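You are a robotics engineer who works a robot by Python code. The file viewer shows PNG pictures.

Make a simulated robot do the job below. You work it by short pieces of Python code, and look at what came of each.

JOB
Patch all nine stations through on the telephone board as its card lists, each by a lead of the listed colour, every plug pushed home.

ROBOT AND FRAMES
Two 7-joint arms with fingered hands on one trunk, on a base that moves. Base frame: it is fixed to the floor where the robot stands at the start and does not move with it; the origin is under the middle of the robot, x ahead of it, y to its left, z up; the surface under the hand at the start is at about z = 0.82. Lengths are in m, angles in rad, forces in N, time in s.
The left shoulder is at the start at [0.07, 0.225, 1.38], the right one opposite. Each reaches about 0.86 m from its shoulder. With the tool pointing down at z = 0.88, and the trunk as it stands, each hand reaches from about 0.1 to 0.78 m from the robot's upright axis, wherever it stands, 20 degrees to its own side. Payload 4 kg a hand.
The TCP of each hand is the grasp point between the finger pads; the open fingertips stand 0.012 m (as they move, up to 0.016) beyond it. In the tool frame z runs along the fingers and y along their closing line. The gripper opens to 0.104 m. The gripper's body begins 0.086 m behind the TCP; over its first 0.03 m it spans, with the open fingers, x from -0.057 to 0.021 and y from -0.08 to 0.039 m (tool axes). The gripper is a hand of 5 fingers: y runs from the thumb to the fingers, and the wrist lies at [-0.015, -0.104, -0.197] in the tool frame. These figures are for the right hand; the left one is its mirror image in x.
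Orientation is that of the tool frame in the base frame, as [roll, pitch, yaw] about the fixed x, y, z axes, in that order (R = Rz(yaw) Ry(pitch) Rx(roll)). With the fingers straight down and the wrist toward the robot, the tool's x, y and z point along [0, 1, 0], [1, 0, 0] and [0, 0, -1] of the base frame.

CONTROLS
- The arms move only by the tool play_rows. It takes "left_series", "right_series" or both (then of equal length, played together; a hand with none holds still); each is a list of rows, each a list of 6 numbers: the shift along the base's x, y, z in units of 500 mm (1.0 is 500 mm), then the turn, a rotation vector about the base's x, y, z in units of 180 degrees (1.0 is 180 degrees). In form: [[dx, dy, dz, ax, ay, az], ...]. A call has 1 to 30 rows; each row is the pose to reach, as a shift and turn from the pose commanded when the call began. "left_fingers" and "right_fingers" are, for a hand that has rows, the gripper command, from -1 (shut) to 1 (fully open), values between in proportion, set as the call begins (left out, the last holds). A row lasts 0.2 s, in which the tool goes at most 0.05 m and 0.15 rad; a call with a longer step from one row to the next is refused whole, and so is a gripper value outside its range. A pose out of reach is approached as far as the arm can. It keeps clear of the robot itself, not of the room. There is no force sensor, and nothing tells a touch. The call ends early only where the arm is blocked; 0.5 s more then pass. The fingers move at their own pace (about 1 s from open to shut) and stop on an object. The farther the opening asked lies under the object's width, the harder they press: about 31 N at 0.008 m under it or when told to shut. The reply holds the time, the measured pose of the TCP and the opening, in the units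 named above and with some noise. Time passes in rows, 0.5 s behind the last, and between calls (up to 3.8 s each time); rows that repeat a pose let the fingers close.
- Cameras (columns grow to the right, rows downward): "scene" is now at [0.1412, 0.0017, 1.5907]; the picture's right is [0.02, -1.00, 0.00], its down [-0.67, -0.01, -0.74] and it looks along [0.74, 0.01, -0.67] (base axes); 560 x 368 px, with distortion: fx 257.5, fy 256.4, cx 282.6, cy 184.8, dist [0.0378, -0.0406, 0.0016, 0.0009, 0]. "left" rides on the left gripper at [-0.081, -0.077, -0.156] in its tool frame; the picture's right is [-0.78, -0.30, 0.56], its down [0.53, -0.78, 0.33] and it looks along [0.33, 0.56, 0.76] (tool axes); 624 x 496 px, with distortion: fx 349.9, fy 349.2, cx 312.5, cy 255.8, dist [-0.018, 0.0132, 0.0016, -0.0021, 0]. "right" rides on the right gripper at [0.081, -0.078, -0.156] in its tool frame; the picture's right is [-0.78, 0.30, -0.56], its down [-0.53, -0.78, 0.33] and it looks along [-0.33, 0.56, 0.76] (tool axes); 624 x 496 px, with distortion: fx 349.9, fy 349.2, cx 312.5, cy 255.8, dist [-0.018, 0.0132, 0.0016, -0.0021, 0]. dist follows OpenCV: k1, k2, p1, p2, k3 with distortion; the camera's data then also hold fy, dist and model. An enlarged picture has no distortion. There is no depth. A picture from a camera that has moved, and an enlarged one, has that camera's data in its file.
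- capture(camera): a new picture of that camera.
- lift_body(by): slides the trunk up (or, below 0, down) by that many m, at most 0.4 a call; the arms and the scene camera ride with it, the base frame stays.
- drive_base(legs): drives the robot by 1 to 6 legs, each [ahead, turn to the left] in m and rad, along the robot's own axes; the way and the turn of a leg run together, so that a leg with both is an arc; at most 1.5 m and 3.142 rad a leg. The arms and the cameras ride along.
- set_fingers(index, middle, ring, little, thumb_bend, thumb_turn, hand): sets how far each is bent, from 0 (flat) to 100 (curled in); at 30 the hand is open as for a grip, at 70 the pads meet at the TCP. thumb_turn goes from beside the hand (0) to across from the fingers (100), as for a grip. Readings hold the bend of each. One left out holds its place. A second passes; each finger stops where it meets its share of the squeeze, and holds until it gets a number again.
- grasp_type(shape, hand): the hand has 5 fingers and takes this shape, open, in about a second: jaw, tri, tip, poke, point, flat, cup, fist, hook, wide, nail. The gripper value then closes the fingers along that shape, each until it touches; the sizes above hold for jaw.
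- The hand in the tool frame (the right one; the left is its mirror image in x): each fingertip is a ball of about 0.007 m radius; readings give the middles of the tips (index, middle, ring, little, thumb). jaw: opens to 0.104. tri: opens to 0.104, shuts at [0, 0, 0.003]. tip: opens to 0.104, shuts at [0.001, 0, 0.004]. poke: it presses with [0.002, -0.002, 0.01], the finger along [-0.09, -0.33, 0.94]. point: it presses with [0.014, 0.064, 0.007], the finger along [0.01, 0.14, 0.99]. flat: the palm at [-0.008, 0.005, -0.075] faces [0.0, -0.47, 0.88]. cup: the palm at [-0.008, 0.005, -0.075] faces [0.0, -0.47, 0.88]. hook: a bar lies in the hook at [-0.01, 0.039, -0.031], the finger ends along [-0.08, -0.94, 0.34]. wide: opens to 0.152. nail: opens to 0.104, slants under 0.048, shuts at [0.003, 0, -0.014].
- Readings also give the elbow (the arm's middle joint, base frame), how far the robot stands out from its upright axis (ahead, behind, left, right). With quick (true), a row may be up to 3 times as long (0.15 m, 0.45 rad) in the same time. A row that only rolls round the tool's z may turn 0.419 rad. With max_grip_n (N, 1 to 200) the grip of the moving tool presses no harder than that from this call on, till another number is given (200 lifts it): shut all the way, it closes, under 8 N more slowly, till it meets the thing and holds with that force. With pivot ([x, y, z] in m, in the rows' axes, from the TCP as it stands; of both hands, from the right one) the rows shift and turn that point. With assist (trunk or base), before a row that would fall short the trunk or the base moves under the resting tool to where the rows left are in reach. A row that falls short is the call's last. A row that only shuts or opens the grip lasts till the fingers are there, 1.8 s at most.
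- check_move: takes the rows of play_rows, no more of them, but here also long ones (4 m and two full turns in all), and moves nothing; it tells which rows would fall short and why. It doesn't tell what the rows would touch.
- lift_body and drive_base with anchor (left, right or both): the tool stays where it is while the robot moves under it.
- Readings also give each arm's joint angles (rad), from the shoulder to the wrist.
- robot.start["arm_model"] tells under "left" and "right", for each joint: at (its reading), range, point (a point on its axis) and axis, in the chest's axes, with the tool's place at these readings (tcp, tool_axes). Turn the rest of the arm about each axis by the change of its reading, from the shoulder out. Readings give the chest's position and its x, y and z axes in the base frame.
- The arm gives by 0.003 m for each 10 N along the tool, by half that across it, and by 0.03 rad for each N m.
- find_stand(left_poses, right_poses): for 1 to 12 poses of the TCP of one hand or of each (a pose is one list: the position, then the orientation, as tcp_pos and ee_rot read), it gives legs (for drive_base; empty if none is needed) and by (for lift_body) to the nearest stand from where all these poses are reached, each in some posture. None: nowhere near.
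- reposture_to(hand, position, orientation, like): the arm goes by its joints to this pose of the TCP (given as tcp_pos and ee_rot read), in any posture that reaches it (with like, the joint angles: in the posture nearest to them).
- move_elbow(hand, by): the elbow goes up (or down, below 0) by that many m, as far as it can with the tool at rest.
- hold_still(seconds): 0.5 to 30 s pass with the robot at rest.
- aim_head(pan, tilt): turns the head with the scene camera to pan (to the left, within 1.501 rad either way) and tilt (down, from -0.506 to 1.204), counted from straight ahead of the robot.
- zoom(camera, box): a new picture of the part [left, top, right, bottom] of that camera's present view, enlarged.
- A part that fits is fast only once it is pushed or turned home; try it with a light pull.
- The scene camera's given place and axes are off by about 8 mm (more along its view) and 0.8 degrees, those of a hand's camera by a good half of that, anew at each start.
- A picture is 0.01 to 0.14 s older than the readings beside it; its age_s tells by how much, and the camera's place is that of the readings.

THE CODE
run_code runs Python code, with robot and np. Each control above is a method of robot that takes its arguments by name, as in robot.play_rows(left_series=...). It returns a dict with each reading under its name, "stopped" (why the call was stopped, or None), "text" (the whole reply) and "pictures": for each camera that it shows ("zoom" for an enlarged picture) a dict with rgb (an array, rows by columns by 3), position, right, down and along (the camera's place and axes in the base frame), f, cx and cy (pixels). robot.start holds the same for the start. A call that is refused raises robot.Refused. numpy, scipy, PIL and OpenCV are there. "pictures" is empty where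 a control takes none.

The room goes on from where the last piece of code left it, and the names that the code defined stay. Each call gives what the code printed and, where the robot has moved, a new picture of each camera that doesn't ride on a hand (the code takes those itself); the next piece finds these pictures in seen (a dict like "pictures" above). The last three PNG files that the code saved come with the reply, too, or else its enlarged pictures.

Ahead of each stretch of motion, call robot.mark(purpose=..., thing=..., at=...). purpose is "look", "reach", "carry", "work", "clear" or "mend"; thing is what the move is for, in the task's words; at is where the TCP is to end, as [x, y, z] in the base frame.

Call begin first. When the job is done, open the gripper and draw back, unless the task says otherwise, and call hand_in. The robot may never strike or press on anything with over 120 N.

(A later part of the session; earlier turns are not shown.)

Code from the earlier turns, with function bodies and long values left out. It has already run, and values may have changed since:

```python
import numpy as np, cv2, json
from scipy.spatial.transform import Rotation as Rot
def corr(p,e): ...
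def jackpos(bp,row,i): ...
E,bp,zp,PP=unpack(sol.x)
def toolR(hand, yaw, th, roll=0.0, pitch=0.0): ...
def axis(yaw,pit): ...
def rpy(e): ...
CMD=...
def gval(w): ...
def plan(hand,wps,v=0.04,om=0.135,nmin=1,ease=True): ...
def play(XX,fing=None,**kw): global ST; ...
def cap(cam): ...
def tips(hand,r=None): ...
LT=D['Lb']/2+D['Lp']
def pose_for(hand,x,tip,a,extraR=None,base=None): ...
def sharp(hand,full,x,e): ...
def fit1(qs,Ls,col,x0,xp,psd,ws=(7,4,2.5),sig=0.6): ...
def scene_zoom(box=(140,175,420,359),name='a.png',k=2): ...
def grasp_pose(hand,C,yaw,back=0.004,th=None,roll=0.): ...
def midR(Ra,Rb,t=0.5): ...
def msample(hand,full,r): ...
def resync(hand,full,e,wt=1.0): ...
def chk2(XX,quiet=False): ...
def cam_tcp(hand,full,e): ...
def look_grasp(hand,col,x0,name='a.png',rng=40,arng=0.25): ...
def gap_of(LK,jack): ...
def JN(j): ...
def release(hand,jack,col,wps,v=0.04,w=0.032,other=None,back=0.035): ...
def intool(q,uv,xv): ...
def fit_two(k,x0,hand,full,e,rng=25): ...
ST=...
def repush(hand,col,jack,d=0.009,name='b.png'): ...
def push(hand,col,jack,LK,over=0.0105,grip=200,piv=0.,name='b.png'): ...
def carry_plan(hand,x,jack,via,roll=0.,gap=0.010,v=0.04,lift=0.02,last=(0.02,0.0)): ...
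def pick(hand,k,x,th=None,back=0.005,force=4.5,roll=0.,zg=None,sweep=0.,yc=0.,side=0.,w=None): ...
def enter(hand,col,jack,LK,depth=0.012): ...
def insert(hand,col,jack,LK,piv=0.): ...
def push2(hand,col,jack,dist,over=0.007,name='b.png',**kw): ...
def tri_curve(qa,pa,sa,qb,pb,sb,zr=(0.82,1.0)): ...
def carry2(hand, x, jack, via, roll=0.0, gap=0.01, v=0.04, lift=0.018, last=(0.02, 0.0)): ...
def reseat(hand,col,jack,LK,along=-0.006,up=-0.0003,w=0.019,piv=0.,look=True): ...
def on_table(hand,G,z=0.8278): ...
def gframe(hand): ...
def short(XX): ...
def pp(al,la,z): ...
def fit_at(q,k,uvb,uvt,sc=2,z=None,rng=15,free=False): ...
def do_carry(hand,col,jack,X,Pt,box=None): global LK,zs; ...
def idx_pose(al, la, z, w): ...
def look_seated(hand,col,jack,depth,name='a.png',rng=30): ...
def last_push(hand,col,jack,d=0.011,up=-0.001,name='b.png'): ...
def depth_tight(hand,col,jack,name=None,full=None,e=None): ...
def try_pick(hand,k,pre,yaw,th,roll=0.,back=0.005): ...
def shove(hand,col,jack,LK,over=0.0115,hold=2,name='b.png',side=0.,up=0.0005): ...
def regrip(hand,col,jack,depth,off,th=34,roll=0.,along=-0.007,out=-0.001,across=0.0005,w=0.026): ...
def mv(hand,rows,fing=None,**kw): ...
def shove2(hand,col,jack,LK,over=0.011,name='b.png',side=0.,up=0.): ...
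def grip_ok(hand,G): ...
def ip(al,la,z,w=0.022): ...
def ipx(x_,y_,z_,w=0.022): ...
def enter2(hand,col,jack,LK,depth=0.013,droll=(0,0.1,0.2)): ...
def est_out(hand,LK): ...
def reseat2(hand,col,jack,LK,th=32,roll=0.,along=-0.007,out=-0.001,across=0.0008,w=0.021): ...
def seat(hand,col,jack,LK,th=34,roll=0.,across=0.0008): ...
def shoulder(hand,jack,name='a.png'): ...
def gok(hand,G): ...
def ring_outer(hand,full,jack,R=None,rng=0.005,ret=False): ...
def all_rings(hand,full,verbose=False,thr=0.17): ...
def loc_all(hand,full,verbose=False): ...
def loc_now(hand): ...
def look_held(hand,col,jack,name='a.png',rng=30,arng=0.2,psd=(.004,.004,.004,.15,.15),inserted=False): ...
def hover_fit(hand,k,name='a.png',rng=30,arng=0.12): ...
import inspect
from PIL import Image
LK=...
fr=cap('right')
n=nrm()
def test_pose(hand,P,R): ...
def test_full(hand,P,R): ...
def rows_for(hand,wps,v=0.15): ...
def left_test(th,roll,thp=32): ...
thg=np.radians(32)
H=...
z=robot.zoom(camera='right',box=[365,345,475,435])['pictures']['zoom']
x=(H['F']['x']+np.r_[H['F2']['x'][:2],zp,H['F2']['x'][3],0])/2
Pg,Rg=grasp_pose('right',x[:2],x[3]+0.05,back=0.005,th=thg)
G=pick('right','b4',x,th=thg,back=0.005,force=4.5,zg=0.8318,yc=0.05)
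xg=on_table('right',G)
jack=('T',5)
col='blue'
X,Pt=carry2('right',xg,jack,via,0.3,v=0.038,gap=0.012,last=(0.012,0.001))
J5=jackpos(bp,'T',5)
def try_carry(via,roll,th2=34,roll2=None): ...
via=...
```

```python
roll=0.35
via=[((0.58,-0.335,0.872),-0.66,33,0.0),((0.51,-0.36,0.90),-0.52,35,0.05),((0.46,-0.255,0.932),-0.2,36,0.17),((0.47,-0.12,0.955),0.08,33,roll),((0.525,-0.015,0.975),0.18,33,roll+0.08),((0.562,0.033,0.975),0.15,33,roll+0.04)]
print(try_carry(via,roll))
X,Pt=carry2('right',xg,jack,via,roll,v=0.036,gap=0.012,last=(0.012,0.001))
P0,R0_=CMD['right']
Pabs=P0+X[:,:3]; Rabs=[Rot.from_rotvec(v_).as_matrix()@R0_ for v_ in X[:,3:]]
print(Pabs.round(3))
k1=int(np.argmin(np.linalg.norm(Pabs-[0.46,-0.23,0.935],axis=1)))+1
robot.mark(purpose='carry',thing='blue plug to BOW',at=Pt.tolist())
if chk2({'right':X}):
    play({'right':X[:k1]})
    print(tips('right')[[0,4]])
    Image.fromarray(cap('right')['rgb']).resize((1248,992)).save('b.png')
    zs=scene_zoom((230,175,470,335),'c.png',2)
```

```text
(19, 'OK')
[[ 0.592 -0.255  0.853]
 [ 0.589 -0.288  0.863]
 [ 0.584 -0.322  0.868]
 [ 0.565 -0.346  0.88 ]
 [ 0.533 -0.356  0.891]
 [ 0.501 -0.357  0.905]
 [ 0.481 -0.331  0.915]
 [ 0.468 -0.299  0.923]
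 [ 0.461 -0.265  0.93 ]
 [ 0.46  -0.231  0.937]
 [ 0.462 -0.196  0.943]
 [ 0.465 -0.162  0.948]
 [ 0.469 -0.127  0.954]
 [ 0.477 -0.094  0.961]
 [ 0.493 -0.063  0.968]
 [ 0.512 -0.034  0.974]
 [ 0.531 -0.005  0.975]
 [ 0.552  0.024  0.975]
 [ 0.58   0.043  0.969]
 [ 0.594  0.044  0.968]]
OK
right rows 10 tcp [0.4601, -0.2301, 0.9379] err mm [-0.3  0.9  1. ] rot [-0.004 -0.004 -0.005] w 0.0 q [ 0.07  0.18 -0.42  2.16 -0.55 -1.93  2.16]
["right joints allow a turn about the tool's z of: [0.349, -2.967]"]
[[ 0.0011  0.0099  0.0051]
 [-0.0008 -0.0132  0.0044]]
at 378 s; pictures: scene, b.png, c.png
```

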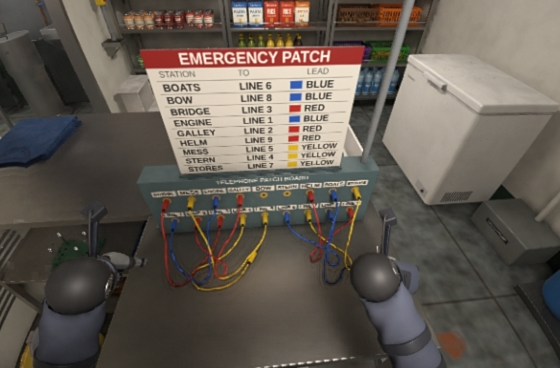

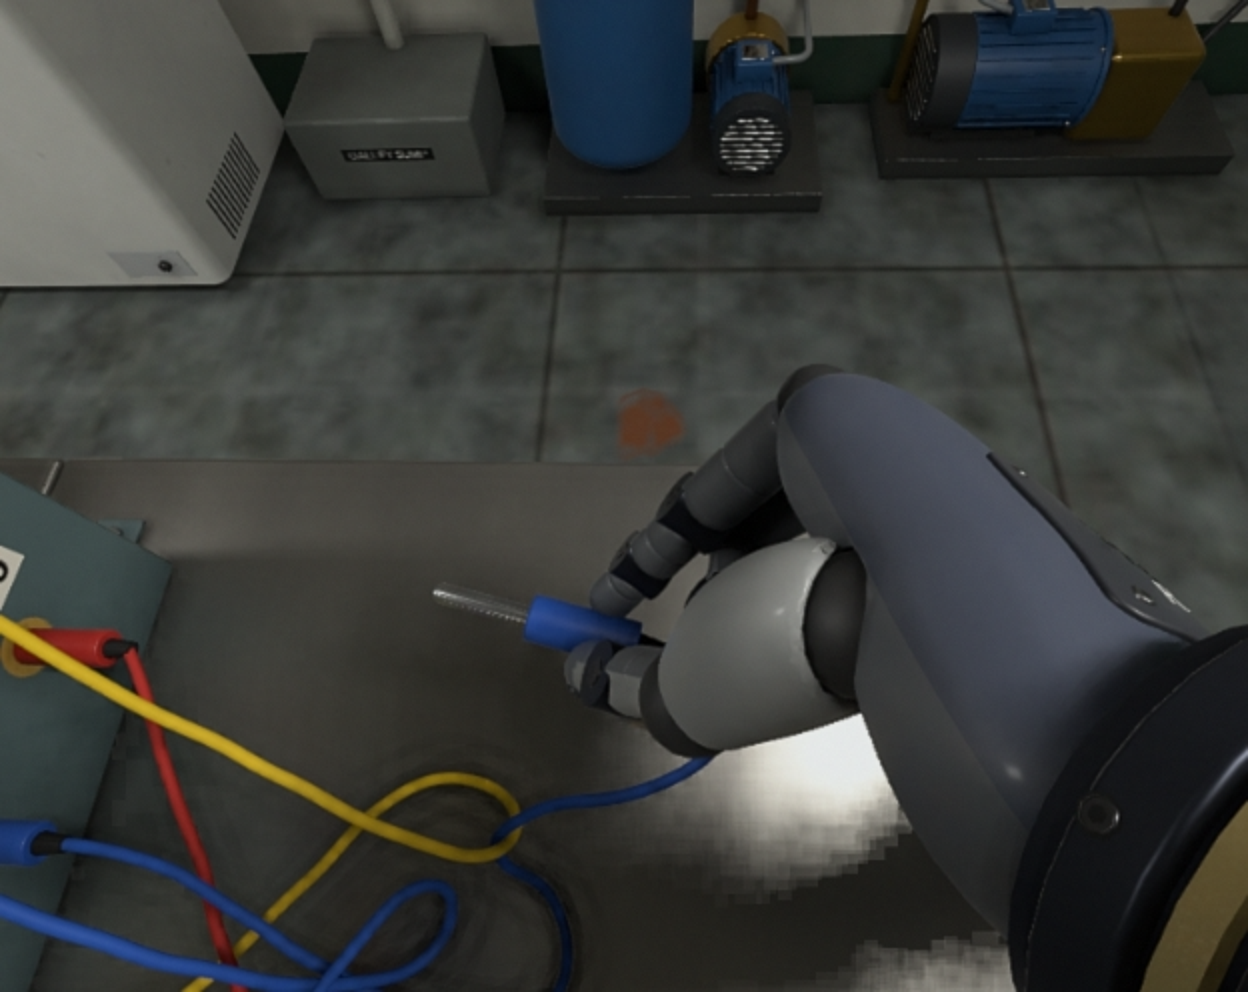

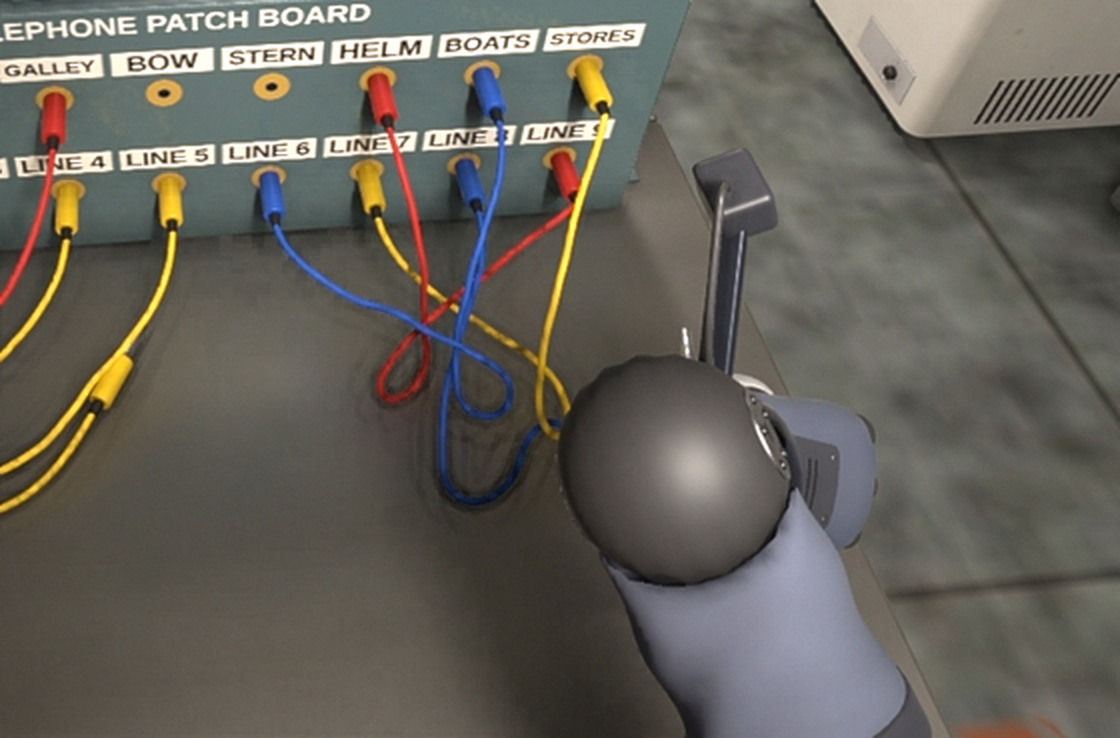

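```python
try:
    LKm=look_held('right',col,jack,rng=50,arng=0.3)
    xm=LKm['F']['x']; P=cam_tcp('right',LKm['full'],LKm['e']); R=rpy(ST['right_ee_rot']); mid=P+R@tips('right')[[0,4]].mean(0); a=axis(*xm[3:5]); d=mid-xm[:3]
    print('pads along',d@a*1e3,'perp',(d-a*(d@a))*1e3)
except Exception as ex: print('ERR',ex)
```

```text
held [ 0.4707 -0.2299  0.9275 -0.1056  0.1281] tip [ 0.5156 -0.2346  0.9333] 330 270 0.23
 k 1.008 {'side': (221, 225), 'front': (100, 104), 'rear': (9, 10), 'pin': (243, 287), 'tip': (27, 27)} change in hand [ 0.0012 -0.0005 -0.007   0.1276  0.0782]
 tip-jack mm: along -171.6 left -273.8 up -32.0 | yaw err -0.210 pitch 0.128
pads along -5.331091392779121 perp [-1.0152  0.2929  8.0755]
at 378 s; pictures: a.png
```

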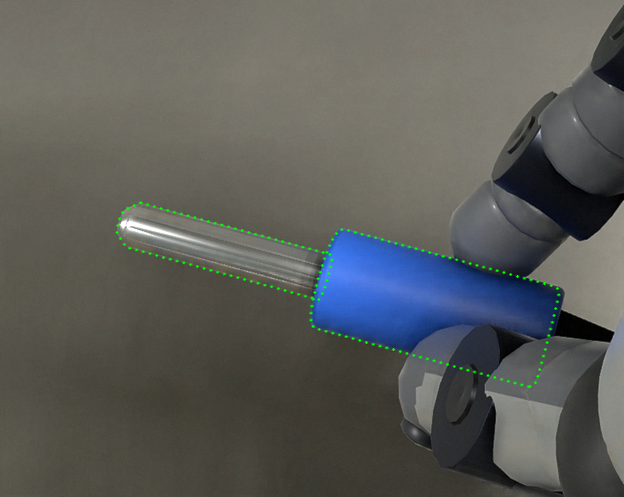

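```python
print(ST['text'][:1800])
z=robot.zoom(camera='right',box=[245,275,349,358])['pictures']['zoom']
Image.fromarray(np.clip(z['rgb']*1.3,0,255).astype(np.uint8)).resize((z['rgb'].shape[1]*2,z['rgb'].shape[0]*2),Image.LANCZOS).save('a.png')
```

```text
time_s: 378.4
left_tcp_pos: [0.439, 0.3177, 0.9793]
left_ee_rot: [-2.837, 0.605, -3.068]
left_grip_width: 0.0264
left_shape: tip
left_bend: [58.0, 93.0, 95.0, 96.0, 59.0, 100.0]
left_fingertips: [[0.0002, 0.0216, 0.0041], [0.0094, -0.0037, -0.0478], [0.0248, -0.0072, -0.0557], [0.036, -0.0086, -0.0614], [-0.0007, -0.0224, 0.0026]]
left_joint angles: [-0.086, 0.253, 0.059, 2.398, -0.148, -1.765, 1.719]
left_elbow: [0.0617, 0.309, 0.9604]
right_tcp_pos: [0.4601, -0.2301, 0.9379]
right_ee_rot: [-2.903, -0.61, -0.283]
right_grip_width: 0.0
right_shape: tip
right_bend: [64.0, 97.0, 99.0, 100.0, 68.0, 100.0]
right_fingertips: [[0.0011, 0.0099, 0.0051], [-0.0092, -0.003, -0.0529], [-0.0257, -0.0061, -0.0606], [-0.0374, -0.0068, -0.0672], [-0.0008, -0.0132, 0.0044]]
right_joint angles: [0.068, 0.176, -0.421, 2.164, -0.546, -1.929, 2.161]
right_elbow: [0.1102, -0.2743, 0.9544]
right joints allow a turn about the tool's z of: [0.349, -2.967]
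trunk travel left (down, up): [-0.775, 0.165]
robot x, y, heading: [0.0013, 0.0037, 0.002]
stands out: [0.477, 0.27, 0.382, 0.34]
chest position: [0.0006, 0.0015, 1.2796]
chest axes: [[1.0, -0.0001, -0.0004], [0.0001, 1.0, -0.0003], [0.0004, 0.0003, 1.0]]
head pan, tilt: [0.017, 0.74]
at 378 s; pictures: a.png
```

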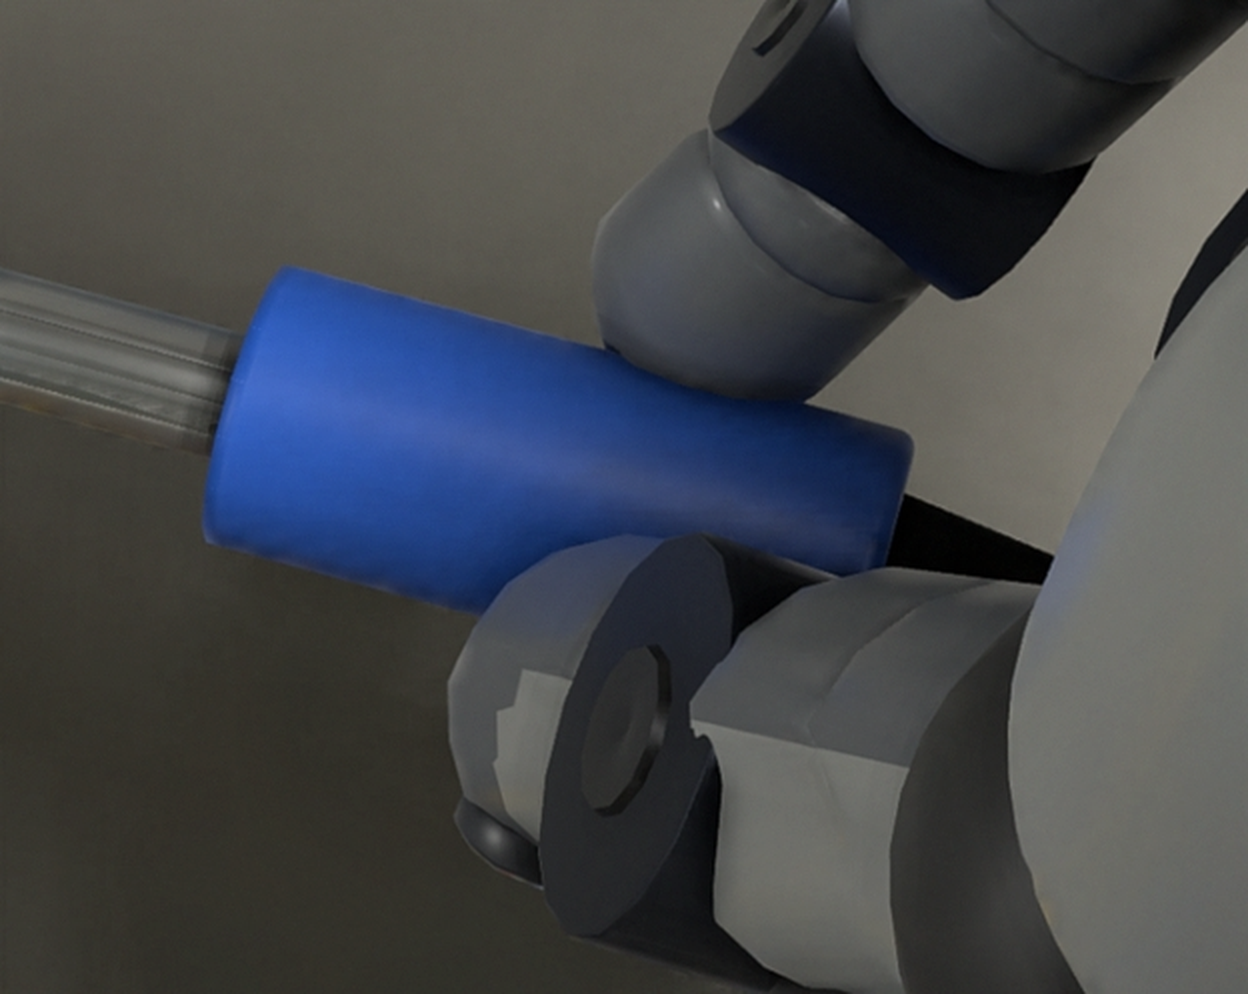

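```python
xm=LKm['F']['x'].copy(); 
P0,R0_=CMD['right']
# the plug as held, relative to the commanded tool (true-CMD offset is about 1 mm)
def setdown(C,yaw,th=30):
    a=axis(yaw,0); tip=np.r_[C,zp+0.001]+a*LT
    Pd,Rd=pose_for('right',xm,tip,a,Rot.from_rotvec(a*(-0.17)).as_matrix())
    return Pd,Rd
for C,yaw in [((0.47,0.02),0.45),((0.48,0.03),0.4),((0.46,0.045),0.6),((0.49,0.01),0.35)]:
    Pd,Rd=setdown(np.array(C),yaw)
    wps=[((0.44,-0.15,0.90),toolR('right',0.1,np.radians(33),0.15)),((0.435,-0.06,0.87),toolR('right',0.35,np.radians(31),0.1)),(Pd+[-0.008,-0.012,0.012],Rd),(Pd,Rd)]
    X=plan('right',wps,v=0.033)
    Pg,Rg=grasp_pose('right',np.array(C),yaw,back=0.005,th=np.radians(32))
    ex=np.r_[Pg-P0,Rot.from_matrix(Rg@R0_.T).as_rotvec()][None]
    print(C,yaw,Pd,'closing line',Rd[:,1],'z',Rd[:,2],len(X),short({'right':np.r_[X,ex]}))
```

```text
(0.47, 0.02) 0.45 [0.462  0.0161 0.8392] closing line [ 0.3806 -0.9246  0.0138] z [ 0.4484  0.1715 -0.8772] 10 OK
(0.48, 0.03) 0.4 [0.4719 0.0265 0.8392] closing line [ 0.334  -0.9425  0.0104] z [ 0.4552  0.1516 -0.8774] 10 OK
(0.46, 0.045) 0.6 [0.4526 0.0401 0.8392] closing line [ 0.5144 -0.8572  0.0245] z [ 0.423   0.2289 -0.8767] 10 OK
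(0.49, 0.01) 0.35 [0.4817 0.0068 0.8392] closing line [ 0.2865 -0.9581  0.007 ] z [ 0.4612  0.1315 -0.8775] 10 OK
at 378 s; pictures: scene
```

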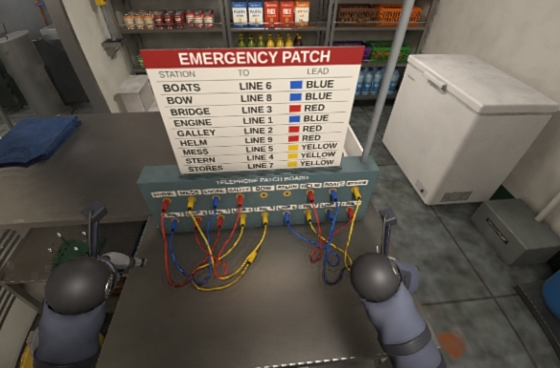

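```python
Cs=np.array([0.465,0.04]); ys=0.5
Pd,Rd=setdown(Cs,ys); Pd[2]=0.837
wps=[((0.445,-0.16,0.905),toolR('right',0.1,np.radians(33),0.15)),((0.435,-0.07,0.872),toolR('right',0.35,np.radians(31),0.1)),(Pd+[-0.008,-0.018,0.012],Rd),(Pd,Rd)]
X=plan('right',wps,v=0.032)
if chk2({'right':X}):
    robot.mark(purpose='mend',thing='slipping blue plug, rest it to pinch deeper',at=Pd.tolist())
    play({'right':X})
    print(tips('right')[[0,4]])
    LKm=look_held('right',col,jack,rng=50,arng=0.4)
    Image.fromarray(cap('right')['rgb']).resize((1248,992)).save('b.png')
    zs=scene_zoom((200,175,440,335),'c.png',2)
```

```text
OK
right rows 11 tcp [0.4573, 0.0375, 0.8386] err mm [0.1 1.8 1.6] rot [-0.001  0.001 -0.003] w 0.0 q [ 0.29 -0.07 -1.08  1.55 -0.6  -1.77  2.24]
["right joints allow a turn about the tool's z of: [0.0, -5.061]"]
[[ 0.0011  0.0099  0.0051]
 [-0.0019 -0.0134  0.004 ]]
rings ['B5', 'B6'] [0.7 1.1]
held [ 0.4649  0.0426  0.8241  0.6022 -0.0348] tip [0.5024 0.0683 0.8225] 258 327 0.35
 k 1.013 {'side': (209, 213), 'front': (45, 49), 'rear': (4, 5), 'pin': (299, 299), 'tip': (28, 28)} change in hand [-0.0004  0.0013 -0.0017  0.1016 -0.0309]
 tip-jack mm: along -153.0 left 28.9 up -142.8 | yaw err 0.498 pitch -0.035
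at 381 s; pictures: scene, a.png, b.png, c.png
```

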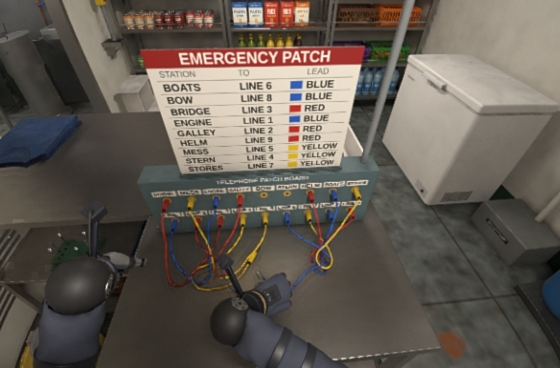

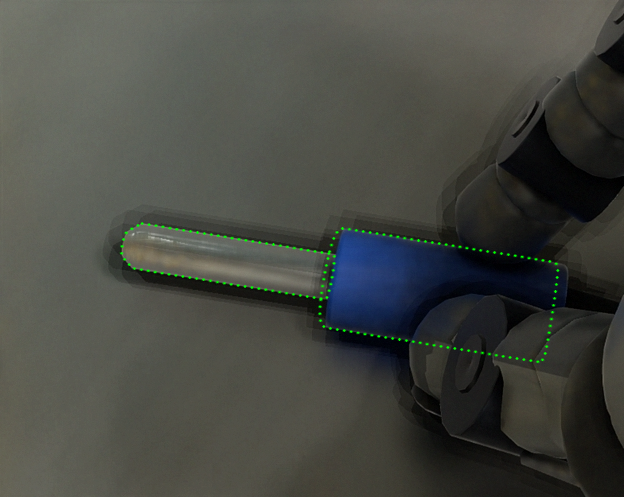

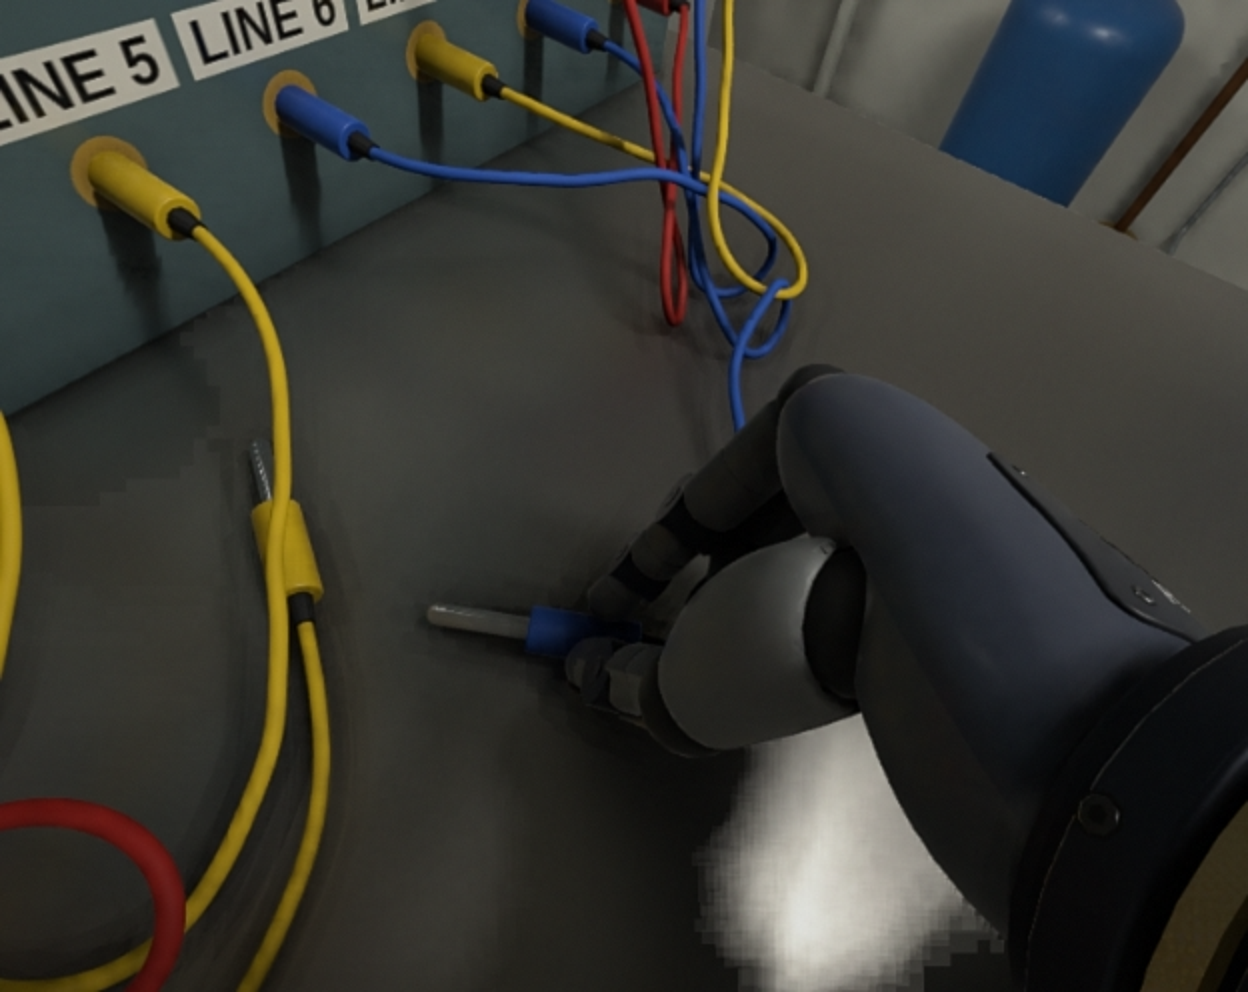

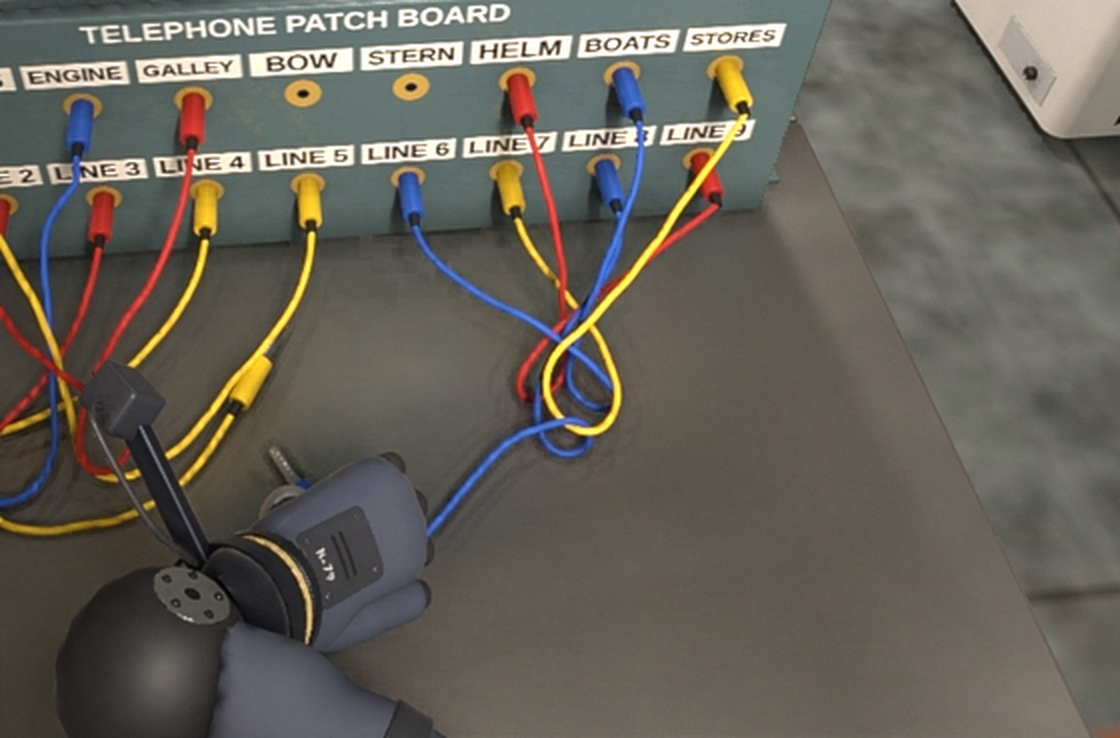

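```python
frY=cap('right'); eY,_=loc_all('right',frY); qY=corr(frY,E['right']+eY); zsY=scene_zoom((200,205,300,290),'c.png',2)
xs=on_table('right',LKm,0.8280); print(xs)
resync('right',LKm['full'],LKm['e'])
Pg,Rg=grasp_pose('right',xs[:2],xs[3],back=0.005,th=np.radians(32)); Pg[2]=0.8316
print(Pg-CMD['right'][0])
X=plan('right',[(Pg,Rg)],v=0.005,om=0.08,nmin=2,ease=False); X=np.r_[np.zeros((1,6)),X]
if chk2({'right':X}):
    play({'right':X},{'right':gval(0.016)})
    r=play({'right':np.zeros((3,6))},{'right':-1},max_grip_n=4.5); print(tips('right')[[0,4]],r['time_s'])
    G=look_grasp('right',col,xs,'a.png',rng=50,arng=0.5); print(gok('right',G))
```

```text
rings ['B5', 'B6'] [0.1 0.1]
[0.4639 0.044  0.828  0.6022 0.    ]
true-CMD mm [0.7 1.4 1.1]
[ 0.0009  0.002  -0.0065]
OK
right rows 4 tcp [0.4589, 0.0391, 0.8329] err mm [ 0.2 -0.1  1.3] rot [ 0.001 -0.002 -0.006] w 0.0164 q [ 0.27  0.03 -1.11  1.64 -0.57 -1.62  2.21]
["right joints allow a turn about the tool's z of: [0.349, -5.236]"]
right rows 3 tcp [0.4585, 0.0395, 0.8329] err mm [-0.2  0.3  1.3] rot [-0.     0.002 -0.005] w 0.0101 q [ 0.27  0.03 -1.11  1.64 -0.57 -1.62  2.21]
["right joints allow a turn about the tool's z of: [0.349, -5.236]"]
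[[ 0.0009  0.0126  0.0038]
 [ 0.0008 -0.012   0.003 ]] 384.7
rings ['B5', 'B6'] [0. 0.]
seen tcp [0.4572 0.0398 0.8321] -CMD mm [-1.5  0.6  0.5] 2
grasp [0.4589 0.039  0.8273 0.9146 0.0033] tip [0.4866 0.0751 0.8274] 240 335 0.22
 k 0.988 {'side': (123, 151), 'front': (91, 99), 'rear': (26, 30), 'pin': (306, 306), 'tip': (29, 29)} moved [-0.005  -0.005  -0.0007  0.3123  0.0033]
 pads mid: along 1.9 above axis 2.4 mm
sep 0.0246
True
at 385 s; pictures: scene, c.png, a.png
```

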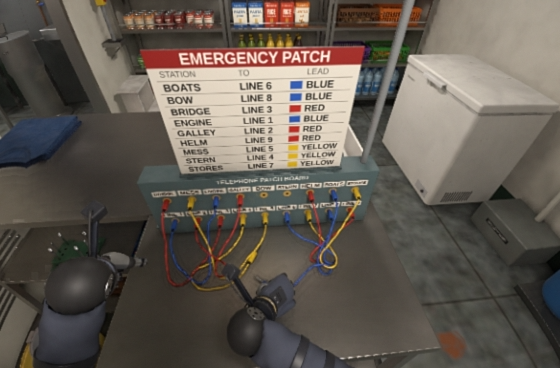

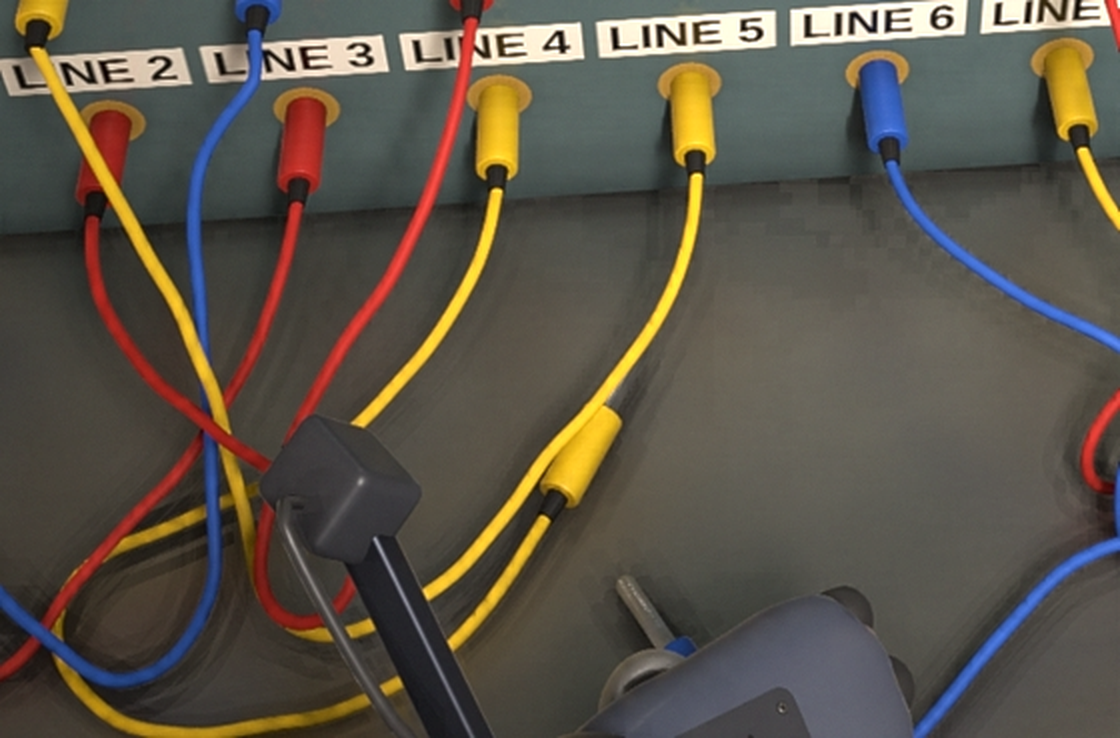

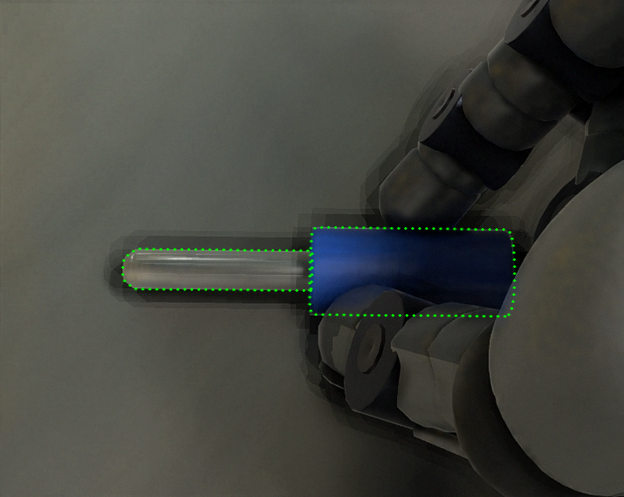

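```python
xg=on_table('right',G); print(xg)
P0,R0_=CMD['right']
def carry5(xh,roll):
    Pt,Rt=pose_for('right',xh,J5-n*0.012,n,Rot.from_rotvec(n*roll).as_matrix())
    Rm=midR(R0_,Rt,0.25); Rm2=midR(R0_,Rt,0.6)
    wps=[(P0+[0.004,-0.004,0.022],R0_),(np.array([0.50,0.02,0.91]),Rm),(np.array([0.555,0.03,0.96]),Rm2),(Pt-n*0.012+[0,0,0.001],Rt),(Pt,Rt)]
    return plan('right',wps,v=0.034),Pt,Rt
for extra in (0,0.15):
  for roll in (0.3,0.45,0.6,0.75):
    xh=xg+np.r_[0,0,0,extra,0]
    X,Pt,Rt=carry5(xh,roll)
    R1=toolR('right',bp[3],np.radians(34),min(roll,0.45)); rv=Rot.from_matrix(R1@R0_.T).as_rotvec()
    ex=np.array([np.r_[Pt+n*0.025-P0,X[-1,3:]],np.r_[J5-n*0.043-P0,rv],np.r_[J5-n*0.012-P0,rv]])
    print(extra,roll,len(X),short({'right':np.r_[X,ex]}))
```

```text
[0.4587 0.0392 0.8278 0.9146 0.    ]
0 0.3 10 OK
0 0.45 10 OK
0 0.6 10 OK
0 0.75 11 OK
0.15 0.3 10 fall short: row 7, 8, 9 (row 7: joint 6, 7 at its end (1 is at the shoulder); short by 0.004 m and 0.052 rad; another posture of the arm reaches the l
0.15 0.45 11 fall short: row 9 (row 9: joint 6, 7 at its end (1 is at the shoulder); short by 0.003 m and 0.07 rad; another posture of the arm reaches the last pos
0.15 0.6 11 OK
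0.15 0.75 12 OK
at 385 s; pictures: scene
```

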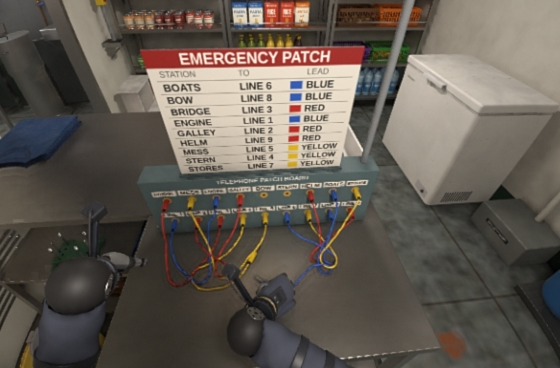

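```python
X,Pt,Rt=carry5(xg,0.55)
do_carry('right',col,jack,X,Pt,(200,175,440,335))
print(tips('right')[[0,4]])
```

```text
10 [0.6007 0.0476 0.9686]
OK
right rows 10 tcp [0.6008, 0.0486, 0.9673] err mm [ 0.1  1.  -1.3] rot [-0.001  0.002  0.006] w 0.0075 q [ 0.86 -0.18 -0.8   1.23  0.16 -1.93  2.79]
["right joints allow a turn about the tool's z of: [0.349, -6.283]"]
rings ['T5', 'T6', 'T4', 'T7', 'B3', 'B4', 'B5', 'B6', 'B7', 'B8'] [1.5 0.5 0.2 0.3 0.3 0.4 0.4 0.9 0.1 0.9]
held [ 0.5981  0.0501  0.961   0.0997 -0.0216] tip [0.6434 0.0546 0.96  ] 246 312 0.26
 k 0.982 {'side': (138, 144), 'front': (92, 98), 'rear': (16, 21), 'pin': (285, 301), 'tip': (27, 27)} change in hand [-0.0013  0.0009 -0.0027 -0.0136 -0.0223]
 tip-jack mm: along -14.3 left 0.5 up -5.3 | yaw err -0.005 pitch -0.022
[[ 0.0007  0.0134  0.0039]
 [ 0.0004 -0.0112  0.0028]]
at 387 s; pictures: scene, a.png, b.png, c.png
```

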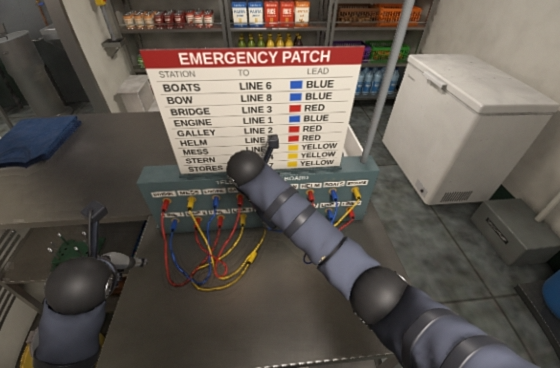

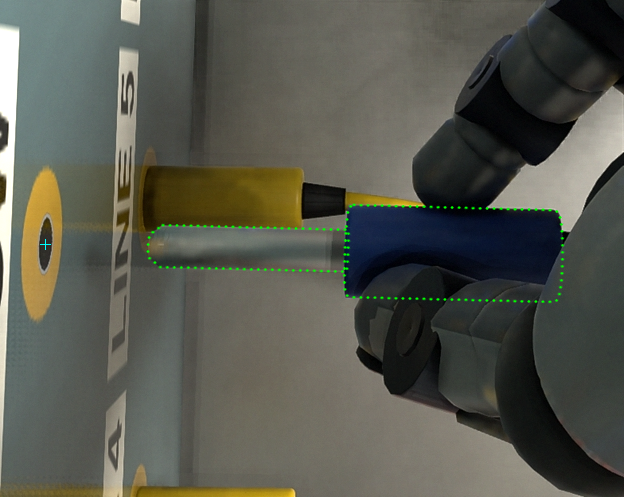

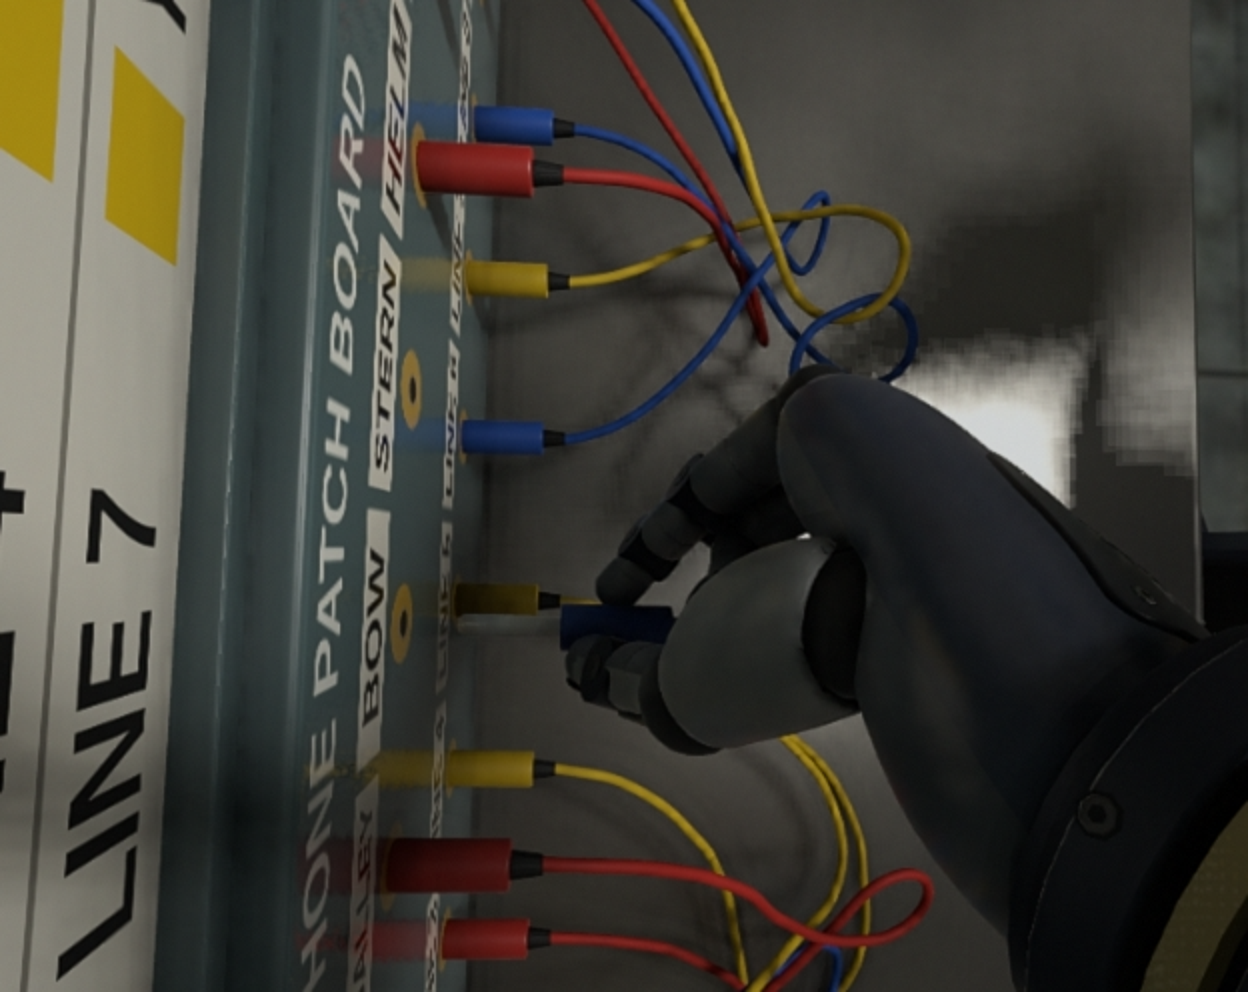

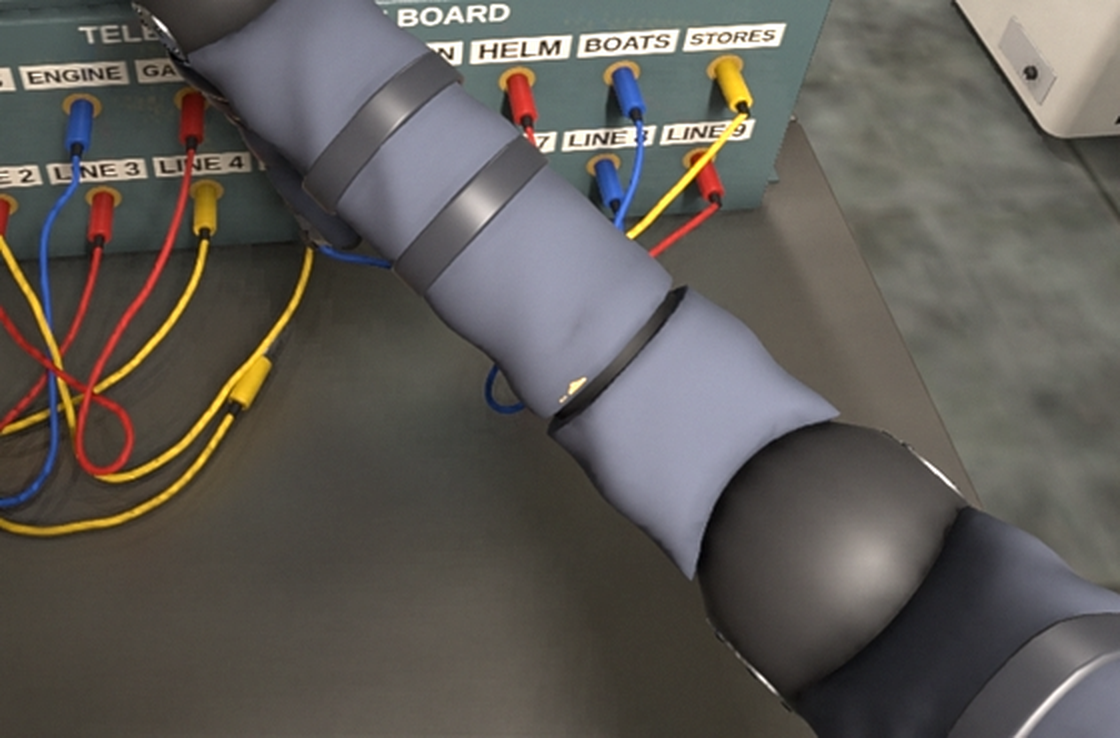

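```python
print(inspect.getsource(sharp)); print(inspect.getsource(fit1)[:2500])
x_first=LK['F']['x'].copy()
for i in range(2):
    L2=look_held('right',col,jack,rng=20,arng=0.1,psd=(.006,.006,.006,.2,.2))
q=L2['q']; im=np.clip(q['rgb'].astype(float)*1.8,0,255).astype(np.uint8)
Image.fromarray(im[150:350]).resize((1872,600),Image.LANCZOS).save('b.png')
P=cam_tcp('right',L2['full'],L2['e']); R=rpy(ST['right_ee_rot']); xm=L2['F']['x']; a=axis(*xm[3:5])
for t in tips('right')[[0,4]]:
    d=P+R@t-xm[:3]; pp=d-a*(d@a); print('pad along',d@a*1e3,'perp',pp*1e3,np.linalg.norm(pp)*1e3)
```

```text
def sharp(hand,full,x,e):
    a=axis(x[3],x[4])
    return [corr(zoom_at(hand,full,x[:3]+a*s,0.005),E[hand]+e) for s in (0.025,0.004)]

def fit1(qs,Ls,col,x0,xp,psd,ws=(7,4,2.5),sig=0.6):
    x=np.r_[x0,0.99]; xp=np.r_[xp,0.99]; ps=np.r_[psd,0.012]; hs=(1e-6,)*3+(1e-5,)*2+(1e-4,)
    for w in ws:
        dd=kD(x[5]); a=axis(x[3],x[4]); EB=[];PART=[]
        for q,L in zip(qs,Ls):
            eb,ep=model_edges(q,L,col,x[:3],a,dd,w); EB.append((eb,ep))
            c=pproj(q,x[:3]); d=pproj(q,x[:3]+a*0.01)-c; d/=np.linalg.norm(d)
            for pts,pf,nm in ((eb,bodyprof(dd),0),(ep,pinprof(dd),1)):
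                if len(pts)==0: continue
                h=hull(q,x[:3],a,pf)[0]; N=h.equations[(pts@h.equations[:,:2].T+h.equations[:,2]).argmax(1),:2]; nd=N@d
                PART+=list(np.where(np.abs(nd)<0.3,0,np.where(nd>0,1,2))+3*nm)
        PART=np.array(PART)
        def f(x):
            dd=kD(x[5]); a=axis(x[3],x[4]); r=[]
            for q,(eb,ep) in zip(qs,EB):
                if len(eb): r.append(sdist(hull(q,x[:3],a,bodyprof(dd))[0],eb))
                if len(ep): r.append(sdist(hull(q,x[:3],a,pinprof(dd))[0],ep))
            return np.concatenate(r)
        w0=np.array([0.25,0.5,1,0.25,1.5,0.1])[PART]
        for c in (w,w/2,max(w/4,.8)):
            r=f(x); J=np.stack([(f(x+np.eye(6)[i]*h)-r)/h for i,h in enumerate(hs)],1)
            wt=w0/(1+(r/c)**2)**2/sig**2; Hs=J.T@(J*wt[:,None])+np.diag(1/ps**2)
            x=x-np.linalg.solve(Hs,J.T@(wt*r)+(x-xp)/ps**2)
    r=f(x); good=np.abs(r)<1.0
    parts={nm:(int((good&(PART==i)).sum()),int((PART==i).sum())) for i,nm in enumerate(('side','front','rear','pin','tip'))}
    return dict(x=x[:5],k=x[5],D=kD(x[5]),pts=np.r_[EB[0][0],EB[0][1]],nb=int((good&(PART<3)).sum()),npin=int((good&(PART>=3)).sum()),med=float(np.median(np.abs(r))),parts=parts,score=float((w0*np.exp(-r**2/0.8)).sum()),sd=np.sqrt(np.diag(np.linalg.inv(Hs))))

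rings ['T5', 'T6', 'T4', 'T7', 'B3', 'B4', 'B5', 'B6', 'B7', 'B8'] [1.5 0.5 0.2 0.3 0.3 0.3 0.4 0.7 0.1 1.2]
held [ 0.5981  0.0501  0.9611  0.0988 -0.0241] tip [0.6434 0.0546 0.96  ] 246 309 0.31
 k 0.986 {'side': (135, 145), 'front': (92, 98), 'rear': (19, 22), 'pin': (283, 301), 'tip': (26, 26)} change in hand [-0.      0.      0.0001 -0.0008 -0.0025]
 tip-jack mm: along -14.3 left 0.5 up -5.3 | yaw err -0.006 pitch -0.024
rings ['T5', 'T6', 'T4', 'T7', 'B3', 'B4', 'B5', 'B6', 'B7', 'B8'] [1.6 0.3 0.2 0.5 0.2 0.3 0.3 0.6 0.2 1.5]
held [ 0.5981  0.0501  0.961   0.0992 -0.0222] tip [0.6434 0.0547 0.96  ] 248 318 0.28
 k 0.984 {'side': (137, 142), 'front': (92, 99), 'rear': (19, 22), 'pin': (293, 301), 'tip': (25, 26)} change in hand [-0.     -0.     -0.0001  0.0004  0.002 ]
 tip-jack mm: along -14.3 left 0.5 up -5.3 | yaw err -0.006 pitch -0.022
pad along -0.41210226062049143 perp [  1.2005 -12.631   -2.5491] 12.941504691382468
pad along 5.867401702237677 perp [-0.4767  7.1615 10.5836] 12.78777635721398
at 387 s; pictures: a.png, b.png
```

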